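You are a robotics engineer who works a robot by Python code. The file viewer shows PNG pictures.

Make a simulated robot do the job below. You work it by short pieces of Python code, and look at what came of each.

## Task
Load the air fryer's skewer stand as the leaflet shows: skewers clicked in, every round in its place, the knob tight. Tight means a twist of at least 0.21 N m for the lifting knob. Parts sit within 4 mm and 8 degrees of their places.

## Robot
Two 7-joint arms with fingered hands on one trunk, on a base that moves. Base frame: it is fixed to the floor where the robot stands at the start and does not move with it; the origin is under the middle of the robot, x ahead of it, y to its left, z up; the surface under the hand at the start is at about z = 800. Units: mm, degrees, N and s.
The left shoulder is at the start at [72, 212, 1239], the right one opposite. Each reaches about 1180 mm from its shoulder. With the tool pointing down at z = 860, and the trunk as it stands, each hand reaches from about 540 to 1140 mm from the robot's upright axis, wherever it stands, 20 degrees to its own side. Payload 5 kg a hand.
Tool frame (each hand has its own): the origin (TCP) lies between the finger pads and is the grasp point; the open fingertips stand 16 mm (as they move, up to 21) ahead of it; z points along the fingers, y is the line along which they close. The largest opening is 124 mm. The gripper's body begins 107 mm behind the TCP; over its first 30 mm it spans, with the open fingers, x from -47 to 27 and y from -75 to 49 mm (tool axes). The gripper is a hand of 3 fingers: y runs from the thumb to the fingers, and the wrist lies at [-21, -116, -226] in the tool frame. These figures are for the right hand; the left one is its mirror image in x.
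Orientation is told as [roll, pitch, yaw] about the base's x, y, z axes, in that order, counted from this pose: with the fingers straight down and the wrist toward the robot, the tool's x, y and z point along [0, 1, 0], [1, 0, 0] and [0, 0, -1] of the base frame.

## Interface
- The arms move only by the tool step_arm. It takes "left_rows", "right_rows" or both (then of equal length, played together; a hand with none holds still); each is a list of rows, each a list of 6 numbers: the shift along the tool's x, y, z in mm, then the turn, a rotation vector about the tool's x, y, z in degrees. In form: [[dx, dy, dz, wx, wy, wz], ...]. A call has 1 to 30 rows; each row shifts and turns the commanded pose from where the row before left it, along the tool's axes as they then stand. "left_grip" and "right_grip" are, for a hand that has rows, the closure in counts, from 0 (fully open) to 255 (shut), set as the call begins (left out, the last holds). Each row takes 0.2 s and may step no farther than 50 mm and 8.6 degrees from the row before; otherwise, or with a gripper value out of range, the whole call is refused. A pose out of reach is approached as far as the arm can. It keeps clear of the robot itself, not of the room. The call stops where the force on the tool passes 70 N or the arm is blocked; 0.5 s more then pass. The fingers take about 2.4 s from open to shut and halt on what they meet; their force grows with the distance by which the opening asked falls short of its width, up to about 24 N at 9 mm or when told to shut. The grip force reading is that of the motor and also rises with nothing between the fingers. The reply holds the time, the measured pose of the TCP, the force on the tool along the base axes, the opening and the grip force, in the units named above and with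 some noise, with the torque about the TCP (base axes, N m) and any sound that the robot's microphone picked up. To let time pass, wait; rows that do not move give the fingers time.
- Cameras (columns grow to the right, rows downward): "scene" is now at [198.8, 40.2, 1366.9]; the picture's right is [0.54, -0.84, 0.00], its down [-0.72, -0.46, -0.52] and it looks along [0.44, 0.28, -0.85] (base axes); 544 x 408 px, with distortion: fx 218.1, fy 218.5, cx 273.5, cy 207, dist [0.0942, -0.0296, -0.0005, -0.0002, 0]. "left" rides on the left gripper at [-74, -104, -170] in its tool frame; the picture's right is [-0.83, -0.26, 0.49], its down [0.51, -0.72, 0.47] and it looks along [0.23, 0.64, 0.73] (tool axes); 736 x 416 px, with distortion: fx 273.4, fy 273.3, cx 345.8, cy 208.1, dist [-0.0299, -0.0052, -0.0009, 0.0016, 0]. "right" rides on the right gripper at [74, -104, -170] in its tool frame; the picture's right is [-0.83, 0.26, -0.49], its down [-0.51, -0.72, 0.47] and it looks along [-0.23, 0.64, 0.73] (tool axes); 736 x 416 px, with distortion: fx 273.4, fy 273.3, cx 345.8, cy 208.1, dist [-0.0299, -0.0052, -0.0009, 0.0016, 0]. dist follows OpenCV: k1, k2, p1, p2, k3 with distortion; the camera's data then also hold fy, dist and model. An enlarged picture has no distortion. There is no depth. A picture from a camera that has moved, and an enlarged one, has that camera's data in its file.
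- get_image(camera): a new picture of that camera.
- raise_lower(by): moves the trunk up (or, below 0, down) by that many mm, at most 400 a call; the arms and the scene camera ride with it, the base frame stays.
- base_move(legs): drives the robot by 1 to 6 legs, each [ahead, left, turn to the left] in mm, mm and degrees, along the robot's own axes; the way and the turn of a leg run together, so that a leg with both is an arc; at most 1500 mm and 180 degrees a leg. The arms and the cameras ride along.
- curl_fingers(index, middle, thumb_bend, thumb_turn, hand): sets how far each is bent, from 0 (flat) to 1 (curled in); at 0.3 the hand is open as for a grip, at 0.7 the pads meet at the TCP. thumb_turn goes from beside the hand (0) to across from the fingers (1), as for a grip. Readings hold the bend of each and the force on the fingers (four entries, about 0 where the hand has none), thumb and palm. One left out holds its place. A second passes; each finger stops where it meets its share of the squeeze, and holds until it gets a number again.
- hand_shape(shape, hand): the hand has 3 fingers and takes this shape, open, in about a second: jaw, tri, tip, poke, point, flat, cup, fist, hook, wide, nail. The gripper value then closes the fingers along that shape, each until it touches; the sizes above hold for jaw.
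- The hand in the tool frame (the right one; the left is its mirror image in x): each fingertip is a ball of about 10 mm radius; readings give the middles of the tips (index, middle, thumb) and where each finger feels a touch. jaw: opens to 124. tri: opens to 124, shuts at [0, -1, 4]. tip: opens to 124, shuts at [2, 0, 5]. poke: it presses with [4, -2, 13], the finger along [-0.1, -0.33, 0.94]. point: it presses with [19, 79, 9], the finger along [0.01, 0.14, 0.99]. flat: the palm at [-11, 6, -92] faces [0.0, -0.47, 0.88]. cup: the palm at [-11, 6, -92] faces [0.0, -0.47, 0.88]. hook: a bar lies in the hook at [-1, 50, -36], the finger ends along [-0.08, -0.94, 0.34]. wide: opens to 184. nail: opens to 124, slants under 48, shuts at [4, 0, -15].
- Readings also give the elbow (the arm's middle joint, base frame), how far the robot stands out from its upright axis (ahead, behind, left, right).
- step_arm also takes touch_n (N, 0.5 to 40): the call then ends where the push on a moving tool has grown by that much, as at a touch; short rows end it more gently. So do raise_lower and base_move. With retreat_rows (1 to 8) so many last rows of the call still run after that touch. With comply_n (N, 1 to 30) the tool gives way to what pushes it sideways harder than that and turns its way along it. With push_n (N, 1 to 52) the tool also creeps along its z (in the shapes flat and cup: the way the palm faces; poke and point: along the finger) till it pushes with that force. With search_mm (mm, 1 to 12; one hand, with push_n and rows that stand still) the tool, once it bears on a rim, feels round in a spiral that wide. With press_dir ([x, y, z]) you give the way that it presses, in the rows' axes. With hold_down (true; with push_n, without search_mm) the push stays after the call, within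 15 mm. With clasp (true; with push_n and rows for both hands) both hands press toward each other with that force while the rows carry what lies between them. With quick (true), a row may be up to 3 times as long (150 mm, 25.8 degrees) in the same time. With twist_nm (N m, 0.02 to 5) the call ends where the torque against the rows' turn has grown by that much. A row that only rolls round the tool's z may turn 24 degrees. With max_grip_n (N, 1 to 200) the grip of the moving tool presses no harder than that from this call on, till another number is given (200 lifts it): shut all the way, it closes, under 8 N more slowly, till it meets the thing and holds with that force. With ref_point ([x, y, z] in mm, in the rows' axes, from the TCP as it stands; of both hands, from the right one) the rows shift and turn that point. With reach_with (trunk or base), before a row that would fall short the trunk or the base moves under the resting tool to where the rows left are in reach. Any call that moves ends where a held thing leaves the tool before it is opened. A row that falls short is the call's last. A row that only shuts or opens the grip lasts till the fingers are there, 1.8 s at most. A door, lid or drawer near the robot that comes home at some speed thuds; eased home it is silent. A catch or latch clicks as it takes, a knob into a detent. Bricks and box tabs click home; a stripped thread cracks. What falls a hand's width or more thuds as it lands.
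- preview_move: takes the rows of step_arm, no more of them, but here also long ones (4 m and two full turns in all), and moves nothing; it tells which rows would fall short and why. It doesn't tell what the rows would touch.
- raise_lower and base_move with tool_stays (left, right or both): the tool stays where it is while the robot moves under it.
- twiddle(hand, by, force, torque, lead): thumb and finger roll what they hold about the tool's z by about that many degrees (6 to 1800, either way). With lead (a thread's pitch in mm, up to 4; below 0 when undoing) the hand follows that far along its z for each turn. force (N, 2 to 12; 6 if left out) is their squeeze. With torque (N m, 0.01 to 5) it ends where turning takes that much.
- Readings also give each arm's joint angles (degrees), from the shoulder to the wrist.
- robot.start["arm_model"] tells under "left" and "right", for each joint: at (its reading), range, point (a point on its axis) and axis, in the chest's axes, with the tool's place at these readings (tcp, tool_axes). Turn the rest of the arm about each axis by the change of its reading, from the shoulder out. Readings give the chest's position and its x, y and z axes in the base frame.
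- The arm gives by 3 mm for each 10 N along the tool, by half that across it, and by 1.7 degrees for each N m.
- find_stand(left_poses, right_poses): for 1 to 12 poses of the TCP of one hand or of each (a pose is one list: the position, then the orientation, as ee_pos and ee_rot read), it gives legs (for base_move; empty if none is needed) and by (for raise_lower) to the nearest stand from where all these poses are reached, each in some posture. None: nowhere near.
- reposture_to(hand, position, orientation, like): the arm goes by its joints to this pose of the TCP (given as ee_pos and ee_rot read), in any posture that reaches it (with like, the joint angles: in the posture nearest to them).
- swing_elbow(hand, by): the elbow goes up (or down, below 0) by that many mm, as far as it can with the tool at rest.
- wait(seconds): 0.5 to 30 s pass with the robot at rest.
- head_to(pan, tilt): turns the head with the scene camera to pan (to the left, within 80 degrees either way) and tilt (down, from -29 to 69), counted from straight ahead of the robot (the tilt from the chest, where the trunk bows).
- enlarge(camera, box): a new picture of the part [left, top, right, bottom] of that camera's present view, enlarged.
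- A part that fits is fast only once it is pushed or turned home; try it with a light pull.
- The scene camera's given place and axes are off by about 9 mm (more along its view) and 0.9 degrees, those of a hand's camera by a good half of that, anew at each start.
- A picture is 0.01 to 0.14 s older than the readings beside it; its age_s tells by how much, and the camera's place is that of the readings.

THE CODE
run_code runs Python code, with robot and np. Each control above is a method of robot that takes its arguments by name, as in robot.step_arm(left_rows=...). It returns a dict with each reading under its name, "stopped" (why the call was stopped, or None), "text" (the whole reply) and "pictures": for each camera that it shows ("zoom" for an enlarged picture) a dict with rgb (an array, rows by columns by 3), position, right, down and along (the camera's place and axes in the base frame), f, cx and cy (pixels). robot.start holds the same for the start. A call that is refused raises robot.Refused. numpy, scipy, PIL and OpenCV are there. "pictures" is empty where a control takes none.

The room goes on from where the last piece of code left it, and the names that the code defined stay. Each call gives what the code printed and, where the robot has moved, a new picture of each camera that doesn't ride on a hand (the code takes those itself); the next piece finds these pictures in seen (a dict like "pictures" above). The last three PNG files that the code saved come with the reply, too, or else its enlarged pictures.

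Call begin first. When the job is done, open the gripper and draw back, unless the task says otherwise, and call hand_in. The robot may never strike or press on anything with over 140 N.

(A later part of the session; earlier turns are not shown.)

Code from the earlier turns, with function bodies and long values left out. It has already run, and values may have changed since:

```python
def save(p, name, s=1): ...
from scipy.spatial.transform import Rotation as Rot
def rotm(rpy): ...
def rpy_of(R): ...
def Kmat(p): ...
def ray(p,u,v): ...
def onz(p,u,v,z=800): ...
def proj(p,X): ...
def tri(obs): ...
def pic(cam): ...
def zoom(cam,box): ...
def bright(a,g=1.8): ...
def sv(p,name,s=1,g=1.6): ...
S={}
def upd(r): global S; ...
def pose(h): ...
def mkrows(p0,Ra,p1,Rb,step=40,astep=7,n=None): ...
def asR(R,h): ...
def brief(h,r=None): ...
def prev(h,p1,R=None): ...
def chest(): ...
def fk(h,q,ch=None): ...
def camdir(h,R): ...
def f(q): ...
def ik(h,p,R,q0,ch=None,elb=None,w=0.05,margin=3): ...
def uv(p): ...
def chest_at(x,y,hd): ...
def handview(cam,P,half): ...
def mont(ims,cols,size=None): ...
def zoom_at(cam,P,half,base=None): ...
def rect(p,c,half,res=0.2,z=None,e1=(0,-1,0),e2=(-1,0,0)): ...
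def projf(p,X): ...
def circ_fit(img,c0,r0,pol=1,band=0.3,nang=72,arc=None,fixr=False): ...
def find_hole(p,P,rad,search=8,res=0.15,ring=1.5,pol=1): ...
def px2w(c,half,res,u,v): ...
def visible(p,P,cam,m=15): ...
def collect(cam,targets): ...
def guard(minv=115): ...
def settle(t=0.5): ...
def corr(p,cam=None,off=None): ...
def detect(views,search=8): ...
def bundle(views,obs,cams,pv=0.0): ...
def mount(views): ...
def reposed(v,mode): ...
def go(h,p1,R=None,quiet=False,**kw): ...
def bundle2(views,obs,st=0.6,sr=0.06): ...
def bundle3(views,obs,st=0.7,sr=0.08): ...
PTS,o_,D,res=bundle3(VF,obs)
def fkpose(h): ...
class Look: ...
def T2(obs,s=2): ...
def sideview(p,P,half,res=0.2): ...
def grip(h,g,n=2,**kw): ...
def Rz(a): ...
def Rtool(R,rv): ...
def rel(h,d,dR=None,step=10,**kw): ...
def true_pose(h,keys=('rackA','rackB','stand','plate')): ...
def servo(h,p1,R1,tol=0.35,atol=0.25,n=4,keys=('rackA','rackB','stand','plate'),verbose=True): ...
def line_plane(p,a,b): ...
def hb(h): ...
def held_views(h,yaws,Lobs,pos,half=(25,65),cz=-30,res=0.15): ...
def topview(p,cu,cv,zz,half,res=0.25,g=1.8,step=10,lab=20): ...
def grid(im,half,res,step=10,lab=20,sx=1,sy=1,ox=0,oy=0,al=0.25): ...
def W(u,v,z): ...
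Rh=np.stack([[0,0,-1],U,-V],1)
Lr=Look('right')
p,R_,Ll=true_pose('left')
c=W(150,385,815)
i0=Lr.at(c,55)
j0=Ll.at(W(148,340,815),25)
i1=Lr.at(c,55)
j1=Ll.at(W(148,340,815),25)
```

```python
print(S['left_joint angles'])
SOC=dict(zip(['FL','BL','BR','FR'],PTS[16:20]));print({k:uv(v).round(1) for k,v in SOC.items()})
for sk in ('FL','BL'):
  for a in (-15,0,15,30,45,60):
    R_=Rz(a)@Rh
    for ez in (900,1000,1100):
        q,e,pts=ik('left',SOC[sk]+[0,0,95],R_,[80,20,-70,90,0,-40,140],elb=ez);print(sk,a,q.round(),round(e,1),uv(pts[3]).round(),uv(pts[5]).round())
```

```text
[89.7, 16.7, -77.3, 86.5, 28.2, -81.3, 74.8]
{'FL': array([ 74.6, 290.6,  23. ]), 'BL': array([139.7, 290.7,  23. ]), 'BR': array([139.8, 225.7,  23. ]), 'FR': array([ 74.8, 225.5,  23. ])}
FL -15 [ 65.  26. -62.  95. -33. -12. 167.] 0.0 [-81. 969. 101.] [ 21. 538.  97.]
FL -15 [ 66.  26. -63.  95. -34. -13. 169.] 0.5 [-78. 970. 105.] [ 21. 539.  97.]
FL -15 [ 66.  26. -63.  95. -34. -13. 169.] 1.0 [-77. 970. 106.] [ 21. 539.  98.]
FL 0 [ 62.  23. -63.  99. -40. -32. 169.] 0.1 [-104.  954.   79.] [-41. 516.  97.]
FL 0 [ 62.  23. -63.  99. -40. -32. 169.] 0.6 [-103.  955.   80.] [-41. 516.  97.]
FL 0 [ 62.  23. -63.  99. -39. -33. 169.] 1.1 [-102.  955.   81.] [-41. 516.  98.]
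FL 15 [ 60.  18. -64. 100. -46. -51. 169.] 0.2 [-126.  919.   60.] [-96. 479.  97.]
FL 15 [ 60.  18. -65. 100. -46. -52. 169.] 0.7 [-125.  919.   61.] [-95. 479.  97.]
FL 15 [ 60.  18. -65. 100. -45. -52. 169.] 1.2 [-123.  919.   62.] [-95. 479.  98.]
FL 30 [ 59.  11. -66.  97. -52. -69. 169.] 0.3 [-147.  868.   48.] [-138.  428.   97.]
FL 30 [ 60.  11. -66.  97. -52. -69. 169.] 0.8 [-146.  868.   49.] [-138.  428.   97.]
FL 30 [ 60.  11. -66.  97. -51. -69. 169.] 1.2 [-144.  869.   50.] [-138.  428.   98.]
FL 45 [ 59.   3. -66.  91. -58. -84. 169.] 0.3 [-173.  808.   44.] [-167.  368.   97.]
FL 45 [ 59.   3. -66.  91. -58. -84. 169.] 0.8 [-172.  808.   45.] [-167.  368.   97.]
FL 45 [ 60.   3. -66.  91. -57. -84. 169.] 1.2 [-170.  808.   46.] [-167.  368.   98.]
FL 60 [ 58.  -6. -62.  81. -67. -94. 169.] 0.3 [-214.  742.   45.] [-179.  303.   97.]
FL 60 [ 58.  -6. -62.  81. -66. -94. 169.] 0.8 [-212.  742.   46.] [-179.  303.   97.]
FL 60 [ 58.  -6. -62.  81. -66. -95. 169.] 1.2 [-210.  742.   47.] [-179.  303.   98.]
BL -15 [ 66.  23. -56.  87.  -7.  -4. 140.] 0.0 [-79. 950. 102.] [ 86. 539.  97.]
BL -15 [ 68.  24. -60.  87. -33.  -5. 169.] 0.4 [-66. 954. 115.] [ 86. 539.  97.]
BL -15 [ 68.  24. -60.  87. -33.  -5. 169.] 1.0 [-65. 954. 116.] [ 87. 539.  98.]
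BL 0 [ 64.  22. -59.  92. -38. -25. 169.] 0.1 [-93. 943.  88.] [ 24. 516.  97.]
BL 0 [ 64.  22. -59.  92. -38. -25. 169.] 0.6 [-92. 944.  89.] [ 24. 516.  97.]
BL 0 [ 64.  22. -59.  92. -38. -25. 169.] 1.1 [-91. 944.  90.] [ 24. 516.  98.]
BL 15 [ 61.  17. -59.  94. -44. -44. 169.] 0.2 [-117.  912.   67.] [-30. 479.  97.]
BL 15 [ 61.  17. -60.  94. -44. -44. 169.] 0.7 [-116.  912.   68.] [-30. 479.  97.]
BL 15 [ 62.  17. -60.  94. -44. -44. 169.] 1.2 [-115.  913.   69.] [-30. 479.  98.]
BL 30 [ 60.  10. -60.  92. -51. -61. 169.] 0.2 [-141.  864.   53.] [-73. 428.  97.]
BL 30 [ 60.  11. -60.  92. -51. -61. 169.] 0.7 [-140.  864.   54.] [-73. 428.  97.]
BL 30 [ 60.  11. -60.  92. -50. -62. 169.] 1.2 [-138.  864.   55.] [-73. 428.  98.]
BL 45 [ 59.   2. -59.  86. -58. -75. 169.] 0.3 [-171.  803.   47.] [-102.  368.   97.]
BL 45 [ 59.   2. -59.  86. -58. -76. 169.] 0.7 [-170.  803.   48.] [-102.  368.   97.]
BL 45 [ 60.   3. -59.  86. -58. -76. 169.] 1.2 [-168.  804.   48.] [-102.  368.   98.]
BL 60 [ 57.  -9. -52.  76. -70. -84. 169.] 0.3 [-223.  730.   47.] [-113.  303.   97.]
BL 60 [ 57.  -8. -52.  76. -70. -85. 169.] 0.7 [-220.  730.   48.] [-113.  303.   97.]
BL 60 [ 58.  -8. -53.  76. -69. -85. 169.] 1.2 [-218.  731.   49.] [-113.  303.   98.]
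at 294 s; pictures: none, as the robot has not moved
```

```python
rel('left',[-12,0,35],step=4);hb('left')
go('left',W(95,345,900),rotm([0,0,8.25]),step=7,astep=2);hb('left')
R45=Rz(8)@Rtool(rotm([0,0,8.25]),[0,-45,0])
prev('left',W(90,340,925),R45)
go('left',W(90,340,925),R45,step=7,astep=2.5);hb('left');print(S['left_joint angles'],uv(S['left_elbow']))
settle();p,R_,Ll=true_pose('left');print(uv(p),rpy_of(R_),Ll.n)
Ls=Look('scene');ends=[p+R_@[-20,0,-7],p+R_@[90,0,-7]]
zr=Lr.at(ends,15);zs=Ls.at(ends,15);zl=Ll.at(ends,20)
sv(zr,'a.png',1.5,1.8);sv(zs,'b.png',1.5,1.8);sv(zl,'c.png',1.5,1.8)
```

```text
left t 296.5 pos [522.5, 128.1, 843.0] rot [-0.2, 0.0, -8.7] F [0.0, -0.4, -0.1] T [0.02, 0.02, 0.03] w 0.0 ff 5.4 elb [330.5, 604.9, 1044.9] stop None ["left joints allow a turn about the tool's z of: [180.0, -120.0]"]
  w 0.0 ff 5.4 tips [[-6.9, 7.2, -16.2], [12.5, -2.7, -69.0], [-3.4, -11.2, -17.1]] forces [4.2, 0.1, 0.0, 0.0, 5.8, 0.1] touch [[-2.4, -0.1, -7.6], None, [-1.5, -3.0, -8.6]]
left t 299.0 pos [482.2, 113.8, 899.9] rot [0.2, 0.2, 7.9] F [-0.9, 0.0, -0.5] T [-0.02, -0.01, -0.02] w 0.0 ff 5.1 elb [332.9, 554.8, 1057.7] stop None ["left joints allow a turn about the tool's z of: [240.0, -90.0]"]
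  w 0.0 ff 5.1 tips [[-6.9, 7.2, -16.2], [12.5, -2.7, -69.0], [-3.4, -11.2, -17.1]] forces [4.3, 0.0, 0.0, 0.0, 5.9, 0.1] touch [[-3.3, -0.2, -8.1], None, [-1.7, -3.2, -8.9]]
every row is in reach
left fingertips at the last pose, as now bent (base frame): [[485.0, 115.0, 940.0], [461.0, 162.0, 964.0], [467.0, 114.0, 939.0]]
left t 303.4 pos [479.6, 107.9, 925.6] rot [-44.9, -0.3, 16.5] F [-1.1, 0.5, -0.9] T [-0.05, 0.02, -0.01] w 0.0 ff 5.3 elb [280.4, 667.2, 957.4] stop None ["left joints allow a turn about the tool's z of: [360.0, -80.0]"]
  w 0.0 ff 5.3 tips [[-6.9, 7.2, -16.2], [12.5, -2.7, -69.0], [-3.4, -11.2, -17.1]] forces [4.1, 0.0, 0.2, 0.0, 5.1, 0.0] touch [[-2.7, 0.5, -7.3], None, [-2.3, -3.4, -8.9]]
[76.7, 23.2, -64.7, 110.2, 8.4, -78.1, 118.2] [-25.76 922.04 158.9 ]
[ 91.17 340.61 126.4 ] [-44.94  -0.21  16.34] 10
at 304 s; pictures: scene, a.png, b.png, c.png
```

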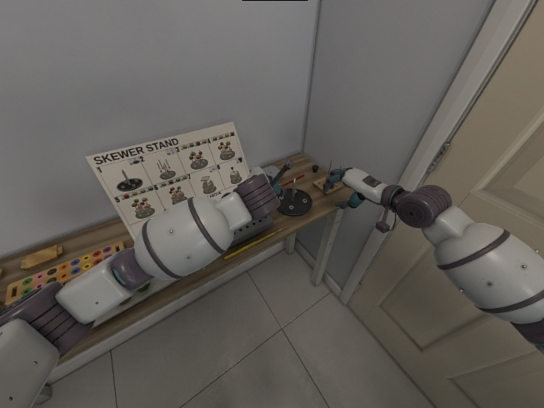

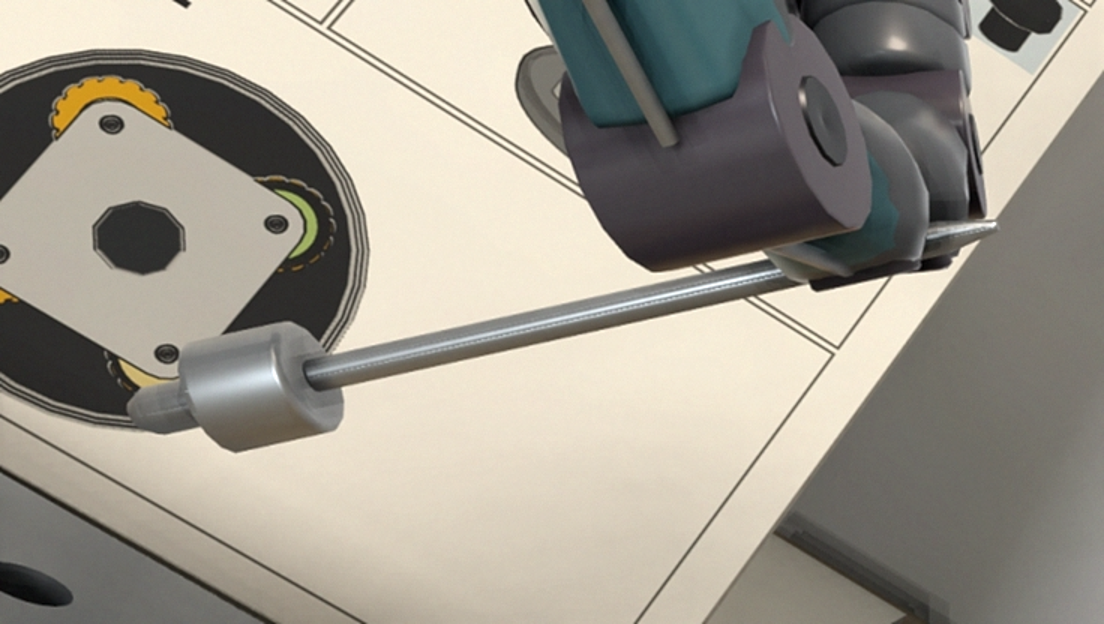

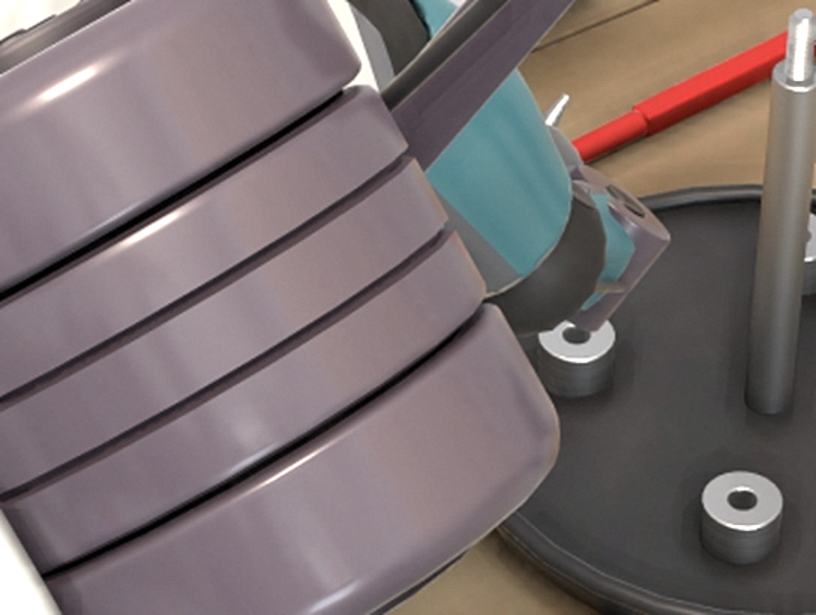

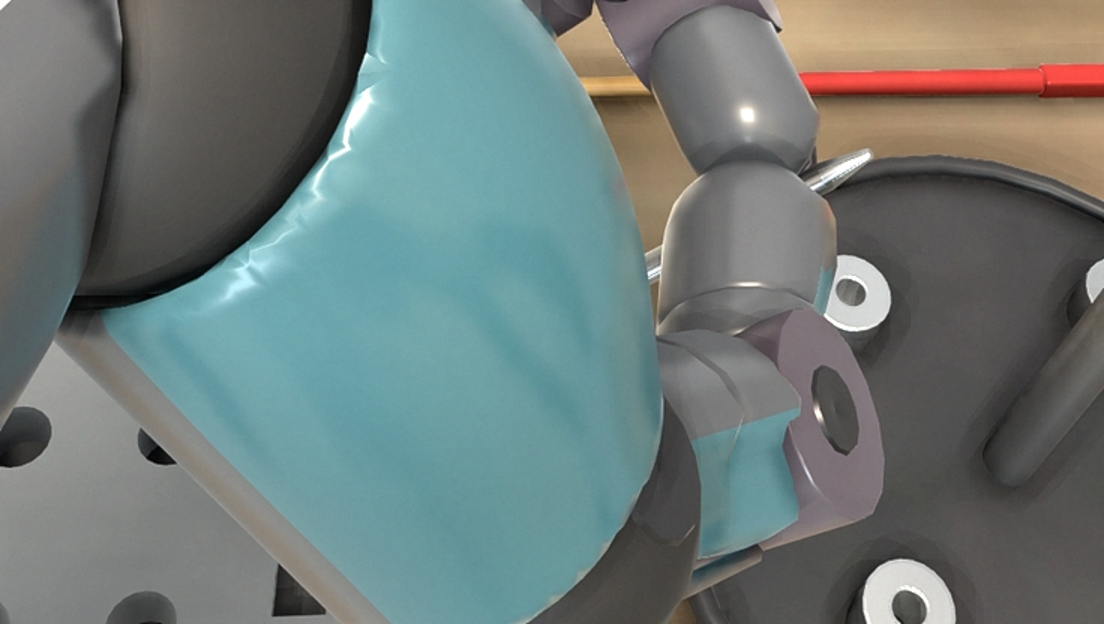

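```python
def us(uv_,s): return ((uv_[0]+.5)/s-.5,(uv_[1]+.5)/s-.5)
tip,e=T2([(zr,997,227),(zl,870,154),(zs,567,96)],1.5);print(tip,e,R_.T@(tip-p))
n1,o1=line_plane(zr,us((997,227),1.5),us((315,374),1.5));n2,o2=line_plane(zl,us((870,154),1.5),us((655,264),1.5))
ax=np.cross(n1,n2);ax/=np.linalg.norm(ax);ax*=np.sign(-ax[2]);print('axis tool',R_.T@ax,np.degrees(np.arccos(abs(n1@n2))))
# check with the length: ray to the collar's top centre
def on_sphere(pz,uv_,c,r):
    d=ray(pz,*uv_);o=pz['position']-c;b=o@d;disc=b*b-(o@o-r*r);return [pz['position']+d*(-b+s*np.sqrt(max(disc,0))) for s in(-1,1)]
for X in on_sphere(zr,us((315,374),1.5),tip,87.3): print(R_.T@(X-tip)/87.3)
AXT=R_.T@ax;TIPT=R_.T@(tip-p)
def upright(h,Rnom,axt):
    a=Rnom@axt;t=np.array([0,0,-1.]);rv=np.cross(a,t);s=np.linalg.norm(rv)
    return Rot.from_rotvec(rv/s*np.arctan2(s,a@t)).as_matrix()@Rnom
for a in (0,10,20):
    Ru=upright('left',Rz(a)@Rh,AXT);pt=SOC['FL']+[0,0,20]-Ru@(TIPT+AXT*109.5)
    q,e,pts=ik('left',pt,Ru,[62,20,-63,99,-40,-40,165],elb=900);print(a,rpy_of(Ru),uv(pt),q.round(),round(e,1),uv(pts[3]).round(),uv(pts[5]).round())
    prev('left',pt,Ru)
```

```text
[479.73  99.97 944.21] [np.float64(0.18360327326320058), np.float64(0.14950434555255454), np.float64(0.03944894906424973)] [-19.52  -2.17  -7.82]
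axis tool [1.   0.04 0.01] 57.326697427031746
[ 0.63 -0.78 -0.04]
[1.   0.05 0.01]
0 [-89.42   2.12   8.26] [ 76.09 283.01 132.82] [ 66.  23. -66. 101. -34. -36. 169.] 0.0 [-80. 950.  99.] [-40. 509. 118.]
every row is in reach
left fingertips at the last pose, as now bent (base frame): [[479.0, 65.0, 937.0], [460.0, 117.0, 918.0], [460.0, 64.0, 934.0]]
10 [-89.42   2.12  18.26] [ 77.39 283.38 132.82] [ 64.  20. -67. 101. -38. -48. 169.] 0.1 [-96. 927.  83.] [-76. 485. 118.]
every row is in reach
left fingertips at the last pose, as now bent (base frame): [[477.0, 66.0, 937.0], [450.0, 114.0, 918.0], [459.0, 62.0, 934.0]]
20 [-89.42   2.12  28.26] [ 78.61 283.96 132.82] [ 63.  16. -67. 101. -43. -60. 169.] 0.2 [-112.  897.   70.] [-108.  456.  118.]
every row is in reach
left fingertips at the last pose, as now bent (base frame): [[475.0, 67.0, 937.0], [440.0, 109.0, 918.0], [458.0, 60.0, 934.0]]
at 304 s; pictures: scene
```

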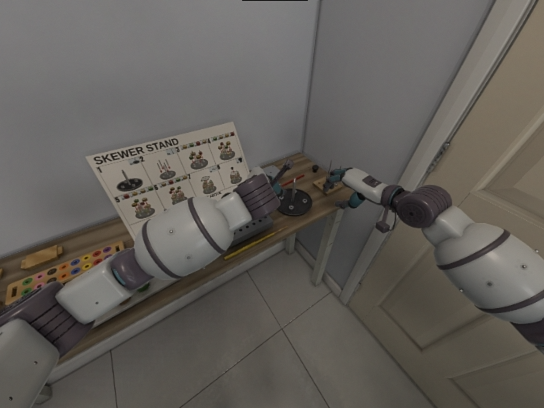

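```python
Ru=upright('left',Rz(15)@Rh,AXT);PEGT=TIPT+AXT*109.5
pt=SOC['FL']+[0,0,15]-Ru@PEGT
p0,Ra=pose('left');rv=Rot.from_matrix(Ra.T@Ru).as_rotvec()
for f in (0.4,0.7,1.0):
    r=go('left',p0+(pt-p0)*f+[0,0,8*(f<1)],Ra@Rot.from_rotvec(rv*f).as_matrix(),step=6,astep=2.5);hb('left');print(S['left_joint angles'],uv(S['left_elbow']))
    if r['stopped'] or not S['last'].get('left_touch'): break
settle();p,R_,Ll=true_pose('left');print(uv(p),rpy_of(R_),Ll.n)
Ls=Look('scene');ends=[p+R_@TIPT,SOC['FL']]
zr=Lr.at(ends,10);zs=Ls.at(ends,10);zl=Ll.at(ends,20)
sv(zr,'a.png',1.5,1.8);sv(zs,'b.png',1.5,1.8);sv(zl,'c.png',1.5,1.8)
```

```text
left t 306.2 pos [478.6, 83.3, 932.6] rot [-62.7, 0.2, 19.4] F [-0.3, 0.0, -0.3] T [0.0, 0.02, 0.0] w 0.0 ff 5.0 elb [244.2, 671.8, 911.8] stop None ["left joints allow a turn about the tool's z of: [80.0, -110.0]"]
  w 0.0 ff 5.0 tips [[-6.9, 7.2, -16.2], [12.5, -2.7, -69.0], [-3.4, -11.2, -17.1]] forces [4.1, 0.1, 0.1, 0.0, 4.7, 0.1] touch [[-2.6, 0.2, -7.7], None, [-2.5, -3.5, -9.4]]
[69.1, 22.1, -62.8, 109.8, -7.6, -66.4, 132.2] [-60.93 931.79 113.3 ]
left t 307.8 pos [475.6, 68.7, 934.0] rot [-76.1, 0.8, 21.0] F [0.6, -0.1, -0.2] T [-0.05, -0.05, 0.03] w 0.0 ff 5.1 elb [199.8, 660.2, 877.2] stop None ["left joints allow a turn about the tool's z of: [330.0, -130.0]"]
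  w 0.0 ff 5.1 tips [[-6.9, 7.2, -16.2], [12.5, -2.7, -69.0], [-3.4, -11.2, -17.1]] forces [3.8, 0.1, 0.0, 0.0, 4.4, 0.0] touch [[-2.0, -0.3, -8.3], None, [-1.4, -2.7, -9.1]]
[62.4, 19.4, -60.5, 107.0, -23.0, -56.9, 144.5] [-106.53  926.68   78.7 ]
left t 309.3 pos [474.9, 49.1, 927.7] rot [-89.5, 2.1, 23.4] F [-0.8, -0.7, -0.6] T [-0.01, 0.02, -0.01] w 0.0 ff 4.8 elb [131.7, 617.6, 822.2] stop None ["left joints allow a turn about the tool's z of: [290.0, -140.0]"]
  w 0.0 ff 4.8 tips [[-6.9, 7.2, -16.2], [12.5, -2.7, -69.0], [-3.4, -11.2, -17.1]] forces [3.6, 0.0, 0.0, 0.0, 3.9, 0.1] touch [[-2.0, -1.0, -8.2], None, [-2.5, -3.1, -8.7]]
[53.0, 12.1, -53.5, 100.5, -43.1, -45.7, 157.7] [-180.04  894.29   23.7 ]
[ 78.24 283.47 127.83] [-89.58   2.21  23.37] 5
at 310 s; pictures: scene, a.png, b.png, c.png
```

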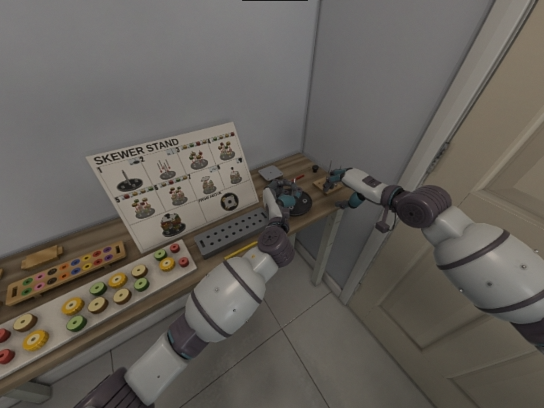

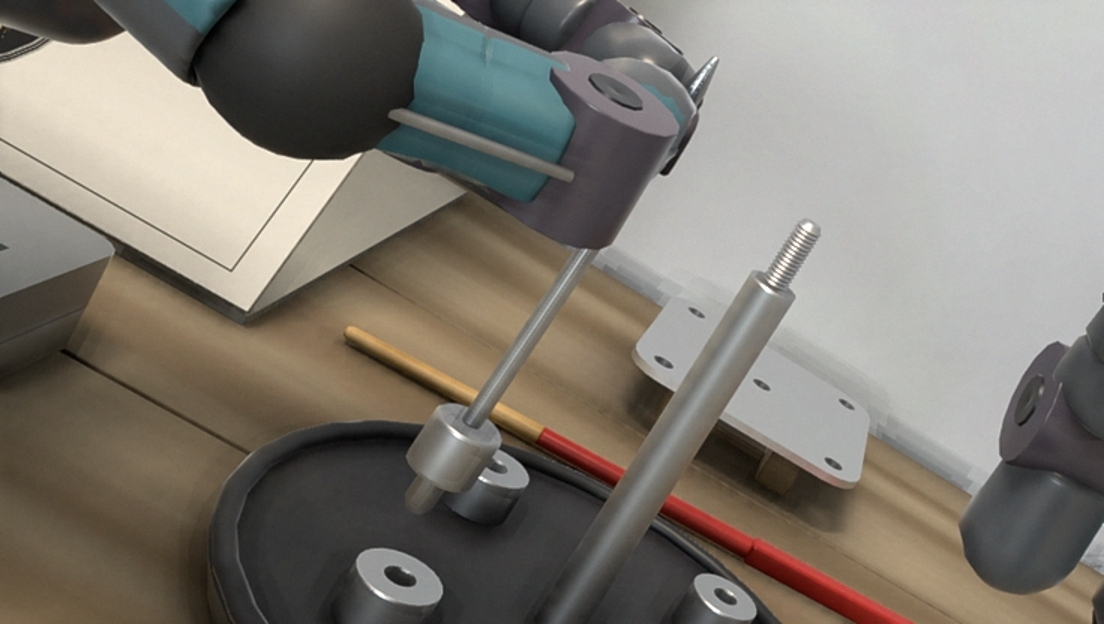

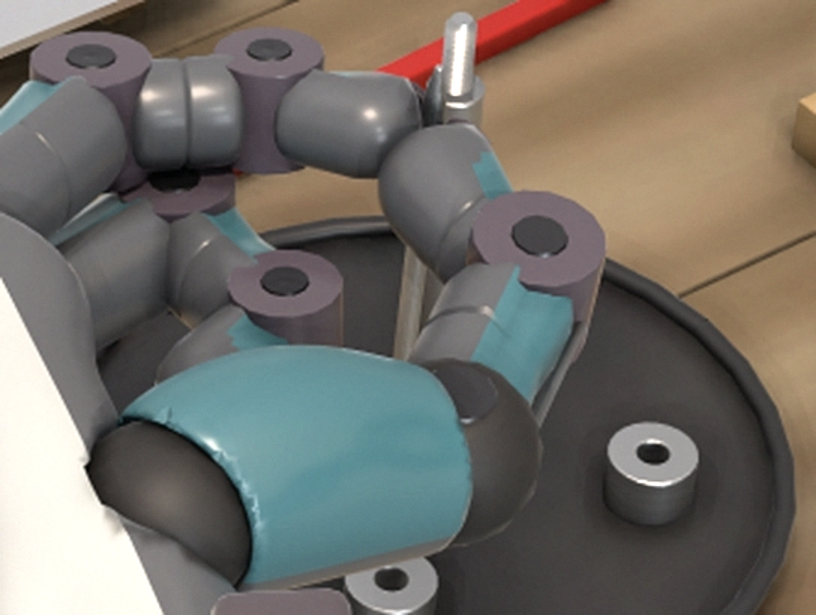

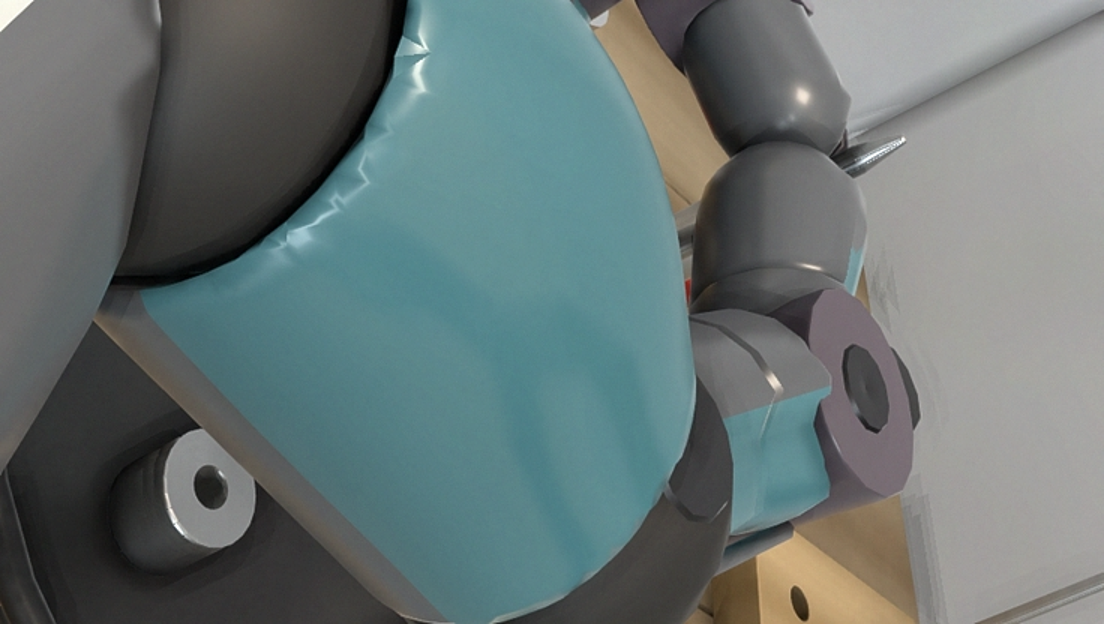

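```python
def axis_views(Ls_,S0,z0,z1,hw=14,res=0.12,g=2.0):
    ims=[];es=[]
    for Lk in Ls_:
        c=np.array([S0[0],S0[1],(z0+z1)/2]);hz=(z1-z0)/2
        z=Lk.at([[S0[0],S0[1],z0],[S0[0],S0[1],z1]],hw*0.7)
        im,e1=sideview(z,c,(hw,hz),res);es.append(e1)
        ims.append(grid(bright(im,g),(hw,hz),res,step=2 if hw<20 else 5,lab=10,sy=-1,oy=c[2],al=0.18))
    print('e1',np.array(es));return ims,es
ims,es=axis_views([Lr,Ls],SOC['FL'],810,955,res=0.16)
ims2,es=axis_views([Lr],SOC['FL'],810,870,res=0.07)
sv(np.hstack([np.pad(i,((0,910-i.shape[0]),(0,6),(0,0))) for i in ims+ims2]),'a.png',g=1)
tip,e=T2([(zr,717,58),(zl,905,138),(zs,441,67)],1.5);print(tip-SOC['FL'],e)
n1,o1=line_plane(zr,us((717,58),1.5),us((470,422),1.5));n2,o2=line_plane(zs,us((441,67),1.5),us((405,352),1.5))
ax=np.cross(n1,n2);ax/=np.linalg.norm(ax);ax*=np.sign(-ax[2]);print(ax,np.degrees(np.arccos(abs(n1@n2))),tip+ax*109.5-SOC['FL'])
```

```text
e1 [[ 0.23 -0.97  0.  ]
 [-0.53 -0.85  0.  ]]
e1 [[ 0.23 -0.97  0.  ]]
[  0.5   -1.07 124.57] [np.float64(0.004615070910742037), np.float64(0.060142599743987425), np.float64(0.05806493797818106)]
[-0.02  0.05 -1.  ] 45.90135069310669 [-2.22  4.38 15.24]
at 310 s; pictures: a.png
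```

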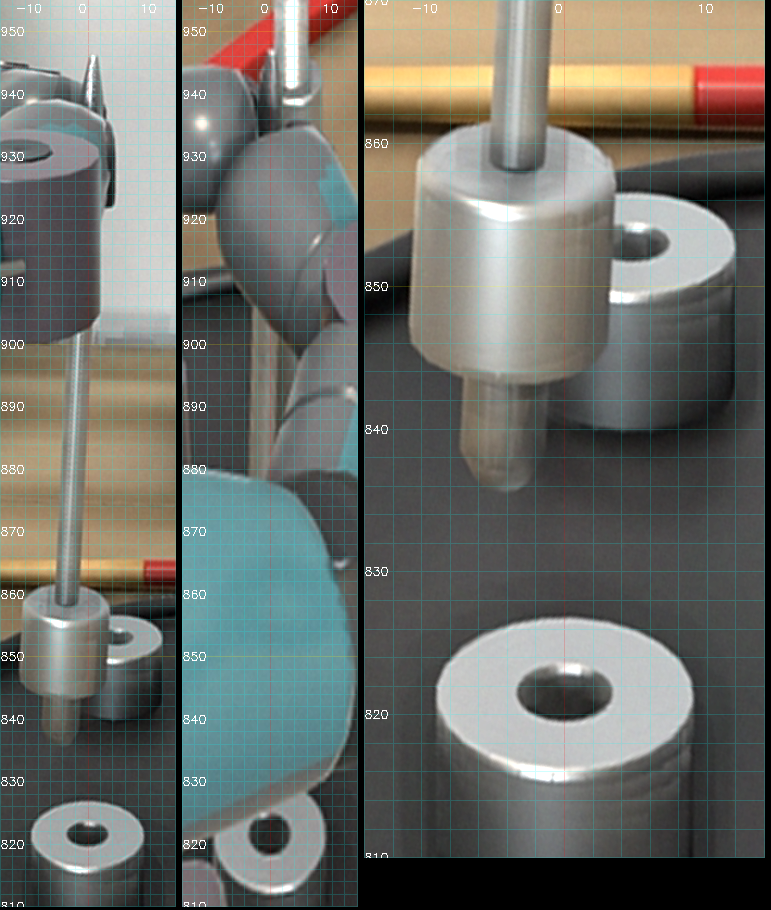

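```python
def fix_axis(h,p,pivot,ax,pivot_target,**kw):
    """turn so that ax points straight down, and carry pivot to pivot_target"""
    ax=np.array(ax,float);ax/=np.linalg.norm(ax);t=np.array([0,0,-1.]);rv=np.cross(ax,t);s=np.linalg.norm(rv)
    rv=rv/max(s,1e-9)*np.arctan2(s,ax@t);Q=Rot.from_rotvec(rv).as_matrix()
    pn=np.array(pivot_target)+Q@(p-pivot)
    return rel(h,pn-p,np.degrees(rv),**kw)
fix_axis('left',p,tip,[-0.023,0.046,-1],SOC['FL']+[0,0,113],step=4,astep=1.5,touch_n=3);hb('left')
settle()
ims,es=axis_views([Lr,Ls],SOC['FL'],810,945,res=0.15)
ims2,es=axis_views([Lr],SOC['FL'],810,870,res=0.07)
sv(np.hstack([np.pad(i,((0,910-i.shape[0]),(0,6),(0,0))) for i in ims+ims2]),'a.png',g=1)
```

```text
left t 310.9 pos [475.1, 49.9, 914.9] rot [-92.2, 2.0, 23.3] F [0.0, 1.1, 0.1] T [-0.01, -0.02, -0.03] w 0.0 ff 4.8 elb [119.5, 617.7, 817.3] stop None ["left joints allow a turn about the tool's z of: [20.0, -140.0]"]
  w 0.0 ff 4.8 tips [[-6.9, 7.2, -16.2], [12.5, -2.7, -69.0], [-3.4, -11.2, -17.1]] forces [3.6, 0.0, 0.0, 0.0, 3.8, 0.0] touch [[-2.1, -0.8, -7.6], None, [-3.5, -3.0, -8.8]]
e1 [[ 0.23 -0.97  0.  ]
 [-0.53 -0.85  0.  ]]
e1 [[ 0.23 -0.97  0.  ]]
at 311 s; pictures: scene, a.png
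```

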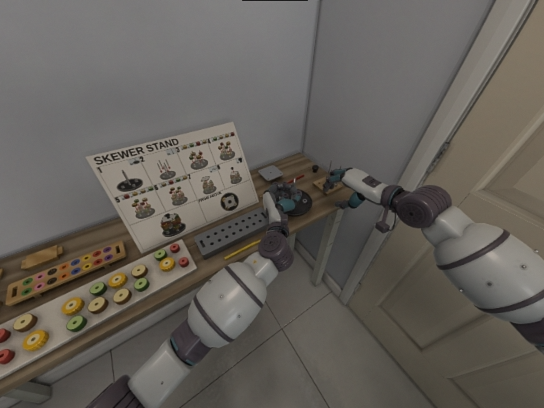

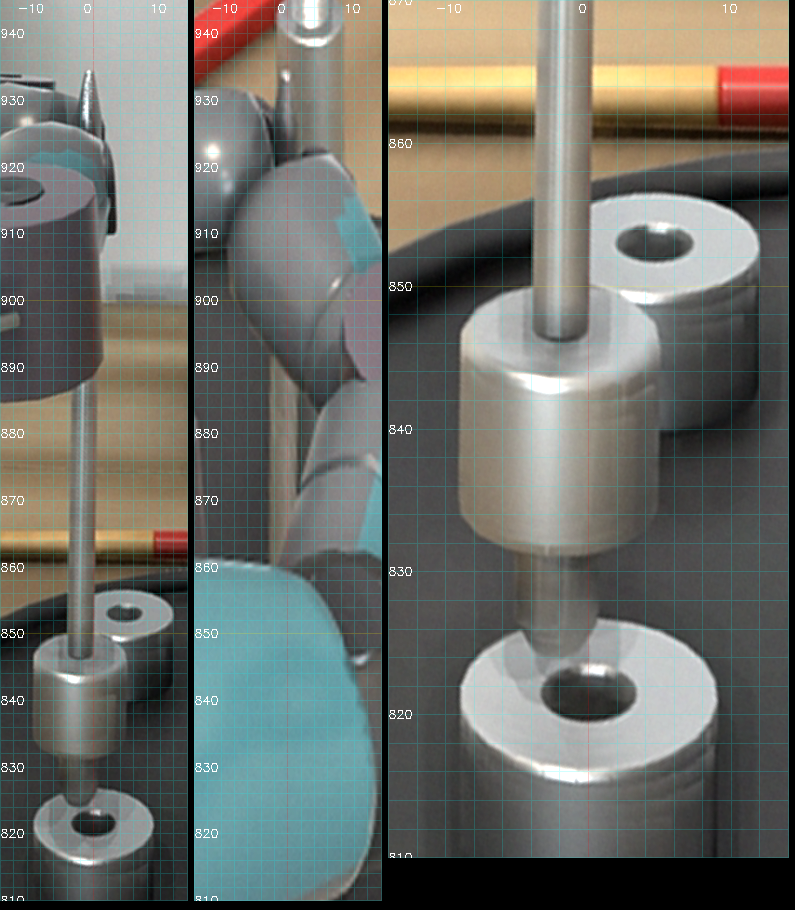

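```python
def solve2(es,o): 
    d=np.linalg.lstsq(np.array(es)[:,:2],np.array(o,float),rcond=None)[0];return np.r_[d,0]
def show_axis(Ls_,S0,z0,z1,zc0,zc1,name='a.png'):
    ims,es=axis_views(Ls_,S0,z0,z1,res=(z1-z0)/900)
    ims2,_=axis_views(Ls_[:1],S0,zc0,zc1,res=(zc1-zc0)/880)
    sv(np.hstack([np.pad(i,((0,910-i.shape[0]),(0,6),(0,0))) for i in ims+ims2]),name,g=1);return es
d=solve2([[0.23,-0.97],[-0.53,-0.85]],[-2.3,-1.1]);print(d)
rel('left',-d+[0,0,-1],step=1.5);settle()
show_axis([Lr,Ls],SOC['FL'],810,945,810,870,'a.png')
r=rel('left',[0,0,-7],step=0.7,touch_n=1.5);hb('left');settle();brief('left')
show_axis([Lr,Ls],SOC['FL'],810,945,810,870,'b.png')
```

```text
[-1.25  2.07  0.  ]
left t 312.1 pos [476.1, 48.6, 913.9] rot [-92.2, 2.0, 23.3] F [-0.3, -0.9, -0.5] T [0.0, 0.0, 0.0] w 0.0 ff 4.2 elb [115.8, 613.1, 815.7] stop None ["left joints allow a turn about the tool's z of: [20.0, -140.0]"]
e1 [[ 0.23 -0.97  0.  ]
 [-0.53 -0.85  0.  ]]
e1 [[ 0.23 -0.97  0.  ]]
left t 314.8 pos [477.2, 47.4, 908.6] rot [-92.2, 2.0, 23.3] F [-0.2, -0.1, -0.7] T [0.01, 0.02, 0.0] w 0.0 ff 4.4 elb [113.2, 614.0, 810.7] stop None ["left joints allow a turn about the tool's z of: [20.0, -140.0]"]
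  w 0.0 ff 4.4 tips [[-6.9, 7.2, -16.2], [12.5, -2.7, -69.0], [-3.4, -11.2, -17.1]] forces [3.7, 0.0, 0.0, 0.0, 3.8, 0.0] touch [[-1.9, -1.3, -7.2], None, [-3.7, -3.0, -9.8]]
left t 315.3 pos [477.2, 47.4, 908.7] rot [-92.2, 2.0, 23.3] F [-0.3, -0.2, -1.1] T [0.01, -0.02, -0.01] w 0.0 ff 5.2 elb [113.2, 614.0, 810.7] stop None 
e1 [[ 0.23 -0.97  0.  ]
 [-0.53 -0.85  0.  ]]
e1 [[ 0.23 -0.97  0.  ]]
at 315 s; pictures: scene, a.png, b.png
```

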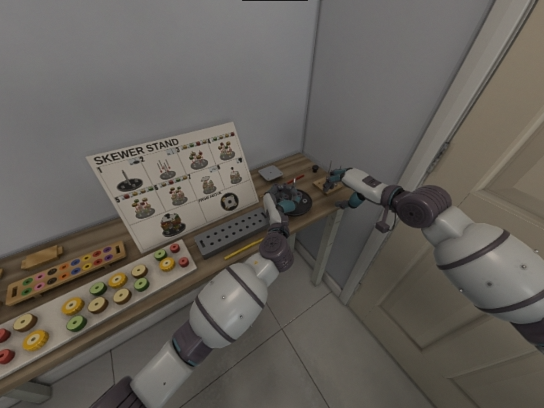

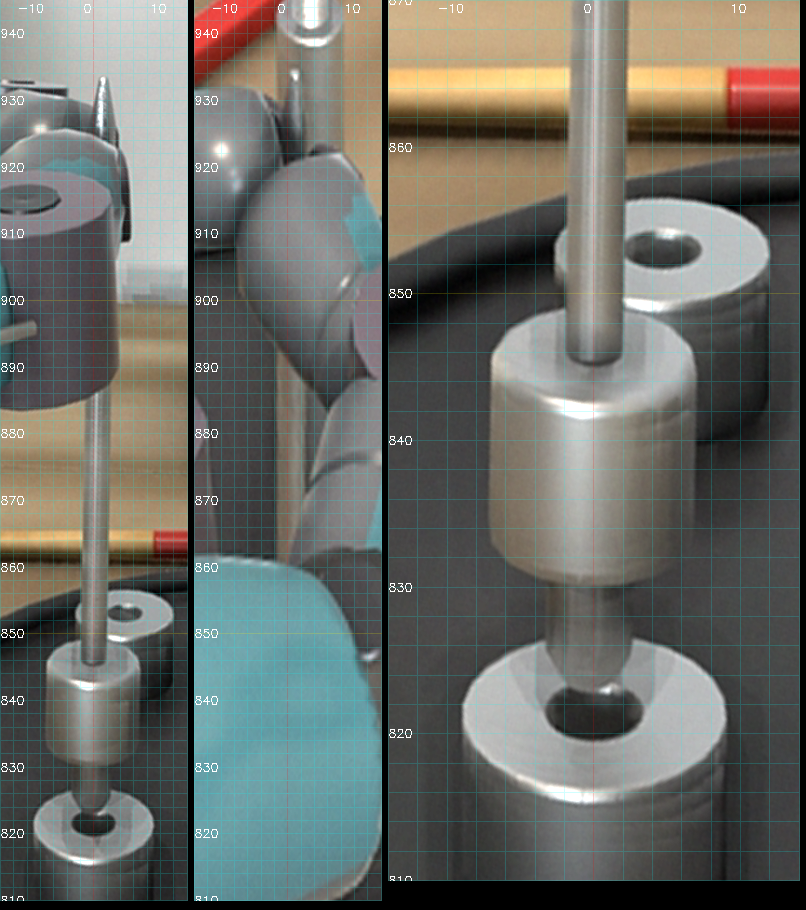

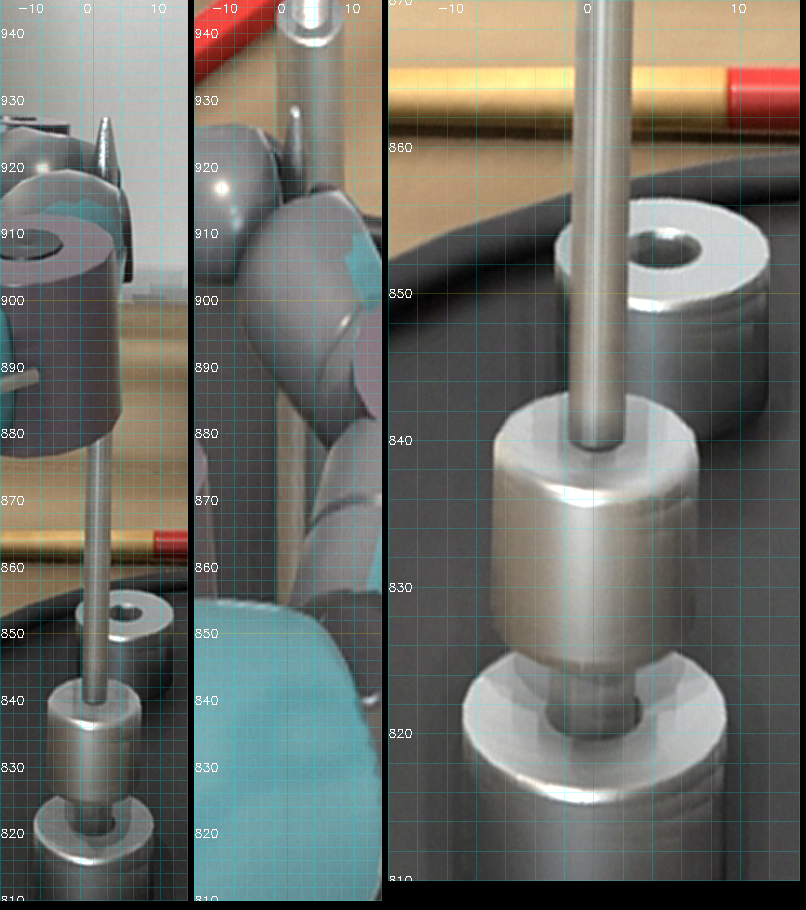

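```python
rel('left',[-0.2,1.2,-1],step=0.8,quiet=True)
r=rel('left',[0,0,-7],step=0.5,touch_n=2.5);hb('left');settle();brief('left')
show_axis([Lr,Ls],SOC['FL'],810,945,810,870,'a.png')
```

```text
left t 319.3 pos [476.1, 50.1, 900.6] rot [-92.2, 2.0, 23.3] F [0.1, -1.1, 0.7] T [-0.01, 0.0, -0.01] w 0.0 ff 4.8 elb [112.6, 613.7, 813.1] stop stopped in row 14 (left hand): the force on the tool changed by as much as was asked; the commanded pose now lies on the row's line, as far along as the tool got ["left joints allow a turn about the tool's z of: [20.0, -140.0]", 'heard: snap', "stopped in row 14 (left hand): the force on the tool changed by as much as was asked; the commanded pose now lies on the row's line, as far along as the tool got"]
  w 0.0 ff 4.8 tips [[-6.9, 7.2, -16.2], [12.5, -2.7, -69.0], [-3.4, -11.2, -17.1]] forces [5.5, 0.0, 0.0, 0.0, 5.9, 0.0] touch [[-3.2, 0.1, -8.0], None, [-2.2, -2.6, -9.6]]
left t 319.8 pos [476.0, 50.1, 900.6] rot [-92.2, 2.1, 23.3] F [0.5, 2.4, 0.4] T [-0.04, 0.0, -0.01] w 0.0 ff 4.9 elb [112.6, 613.7, 813.1] stop None 
e1 [[ 0.23 -0.97  0.  ]
 [-0.53 -0.85  0.  ]]
e1 [[ 0.23 -0.97  0.  ]]
at 320 s; pictures: scene, a.png
```

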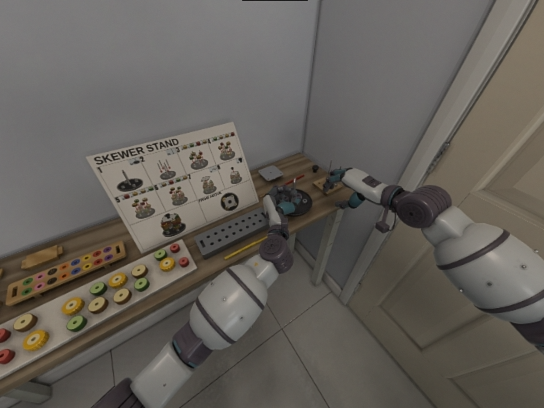

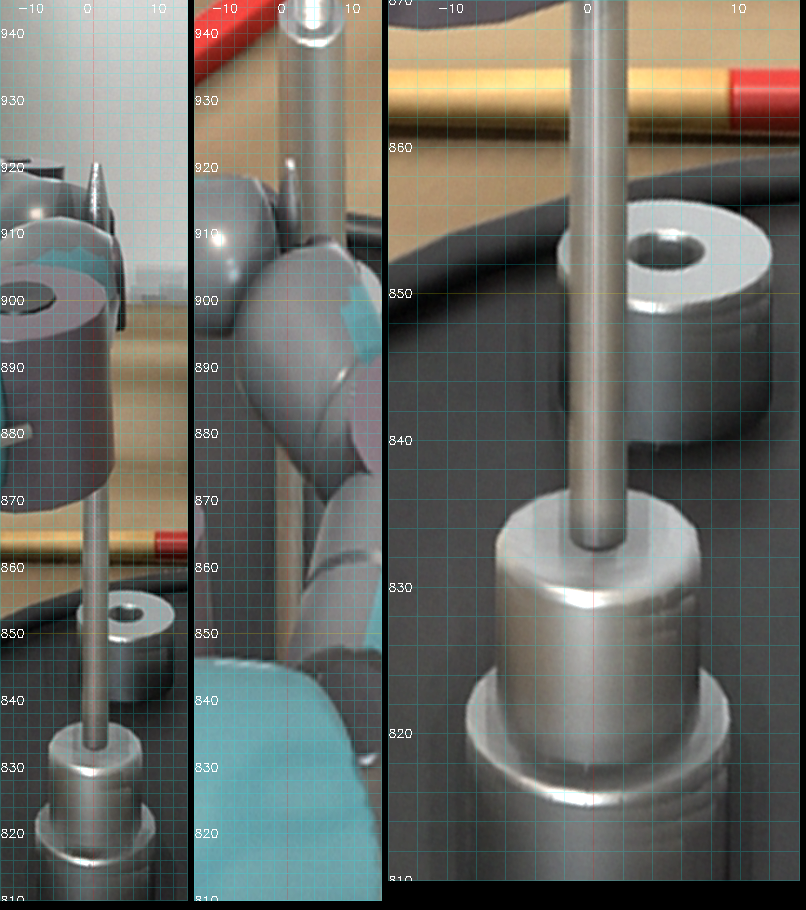

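```python
rel('left',[0,0.5,0],quiet=True)
r=rel('left',[0,0,3],step=0.4,touch_n=1.3);settle(1);print(S['last'].get('left_mean force'));hb('left')
ims,_=axis_views([Lr],SOC['FL'],810,870,res=0.1)
grip('left',215);settle();hb('left')
ims2,_=axis_views([Lr],SOC['FL'],810,870,res=0.1)
sv(mont(ims+ims2,2),'a.png',g=1)
```

```text
left t 321.4 pos [476.1, 50.2, 900.7] rot [-92.3, 2.0, 23.3] F [1.1, 1.0, -0.6] T [-0.04, 0.0, -0.01] w 0.0 ff 5.1 elb [110.5, 614.1, 812.2] stop stopped in row 3 (left hand): the force on the tool changed by as much as was asked; the commanded pose now lies on the row's line, as far along as the tool got ["left joints allow a turn about the tool's z of: [20.0, -140.0]", "stopped in row 3 (left hand): the force on the tool changed by as much as was asked; the commanded pose now lies on the row's line, as far along as the tool got"]
[0.16, -0.16, -0.27]
  w 0.0 ff 5.2 tips [[-6.9, 7.2, -16.2], [12.5, -2.7, -69.0], [-3.4, -11.2, -17.1]] forces [5.3, 0.0, 0.0, 0.0, 6.0, 0.0] touch [[-3.0, 0.3, -7.6], None, [-2.2, -2.7, -9.0]]
e1 [[ 0.23 -0.97  0.  ]]
  w 19.8 ff 0.0 tips [[-4.9, 20.5, -13.5], [13.7, -4.9, -57.3], [-2.8, -20.3, -17.6]] forces [0.0, 0.0, 0.0, 0.0, 0.0, 0.1] touch None
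e1 [[ 0.23 -0.97  0.  ]]
at 324 s; pictures: scene, a.png
```

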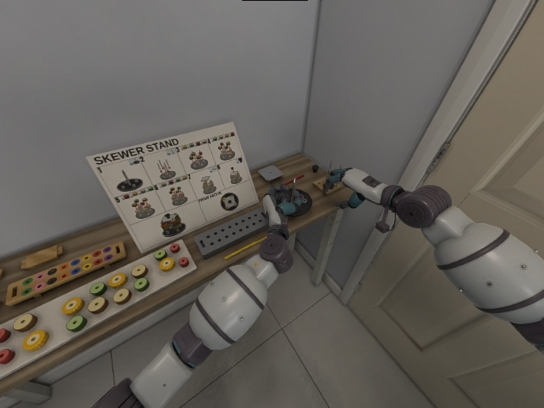

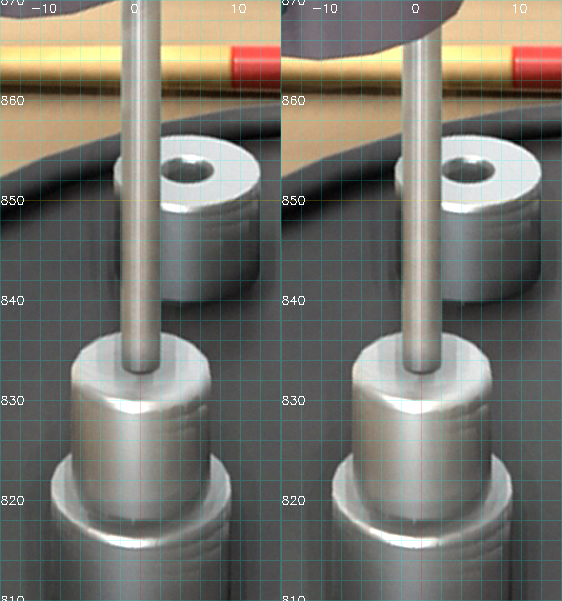

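```python
p0,Ra=pose('left')
go('left',p0-Ra[:,2]*35,Ra,step=7,touch_n=4)
p0,Ra=pose('left')
go('left',p0+[-20,40,70],Ra,step=20)
go('left',[420,200,1000],R45,step=20,astep=5);print(S['left_joint angles'],uv(S['left_elbow']))
LOBS_R=Rtool(rotm([0,0,-50]),[-42,0,0]);LOBS_P=np.array([390,310,965.])
go('left',[420,260,1010],rotm([0,-10,-15]),step=20,astep=6);print(S['left_joint angles'],uv(S['left_elbow']))
prev('left',LOBS_P,LOBS_R)
go('left',LOBS_P,LOBS_R,step=20,astep=6);print(S['left_joint angles'],uv(S['left_elbow']))
upd(robot.hand_shape(shape='tri',hand='left'));grip('left',200,max_grip_n=200)
settle();Ll=Look('left',verbose=True);sv(Ll.full,'a.png',1.5)
```

```text
left t 326.3 pos [461.0, 81.9, 899.9] rot [-92.1, 2.0, 23.3] F [0.0, 0.7, -0.5] T [0.01, 0.01, 0.01] w 19.8 ff 0.1 elb [83.8, 639.4, 803.7] stop None ["left joints allow a turn about the tool's z of: [20.0, -140.0]"]
left t 327.8 pos [441.8, 120.7, 968.0] rot [-92.2, 2.1, 23.3] F [-0.1, 0.2, -0.3] T [-0.01, 0.0, -0.01] w 19.8 ff 0.1 elb [61.2, 655.7, 794.8] stop None ["left joints allow a turn about the tool's z of: [290.0, -130.0]"]
left t 330.2 pos [419.2, 201.2, 1002.3] rot [-45.2, -0.1, 16.2] F [0.1, 0.6, -0.2] T [0.0, 0.01, 0.0] w 19.8 ff 0.0 elb [235.1, 719.0, 919.2] stop None ["left joints allow a turn about the tool's z of: [360.0, -60.0]"]
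[67.0, 27.3, -49.6, 128.7, 10.5, -89.9, 108.1] [-63.16 979.8  120.7 ]
left t 332.4 pos [420.3, 260.2, 1010.1] rot [-0.1, -10.1, -15.0] F [-0.7, 0.6, -0.5] T [0.0, -0.01, -0.01] w 19.8 ff 0.0 elb [315.8, 728.8, 1046.7] stop None ["left joints allow a turn about the tool's z of: [250.0, -80.0]"]
[86.7, 32.0, -61.2, 126.4, 26.8, -102.4, 69.2] [ 18.11 977.92 248.2 ]
every row is in reach
left fingertips at the last pose, as now bent (base frame): [[389.0, 303.0, 987.0], [373.0, 350.0, 1003.0], [370.0, 328.0, 963.0]]
left t 334.5 pos [390.0, 310.7, 965.4] rot [0.5, -42.1, -50.3] F [-0.7, -0.4, 0.2] T [0.04, 0.03, 0.0] w 19.8 ff 0.1 elb [176.7, 942.0, 1040.3] stop None ["left joints allow a turn about the tool's z of: [290.0, -130.0]"]
[66.0, 59.1, -62.4, 135.5, -5.2, -37.3, 67.4] [ -88.96 1208.87  241.8 ]
left landmarks 16 rms 0.01 d [-0.06  0.04  0.01  0.2   1.18 -0.78]
at 338 s; pictures: scene, a.png
```

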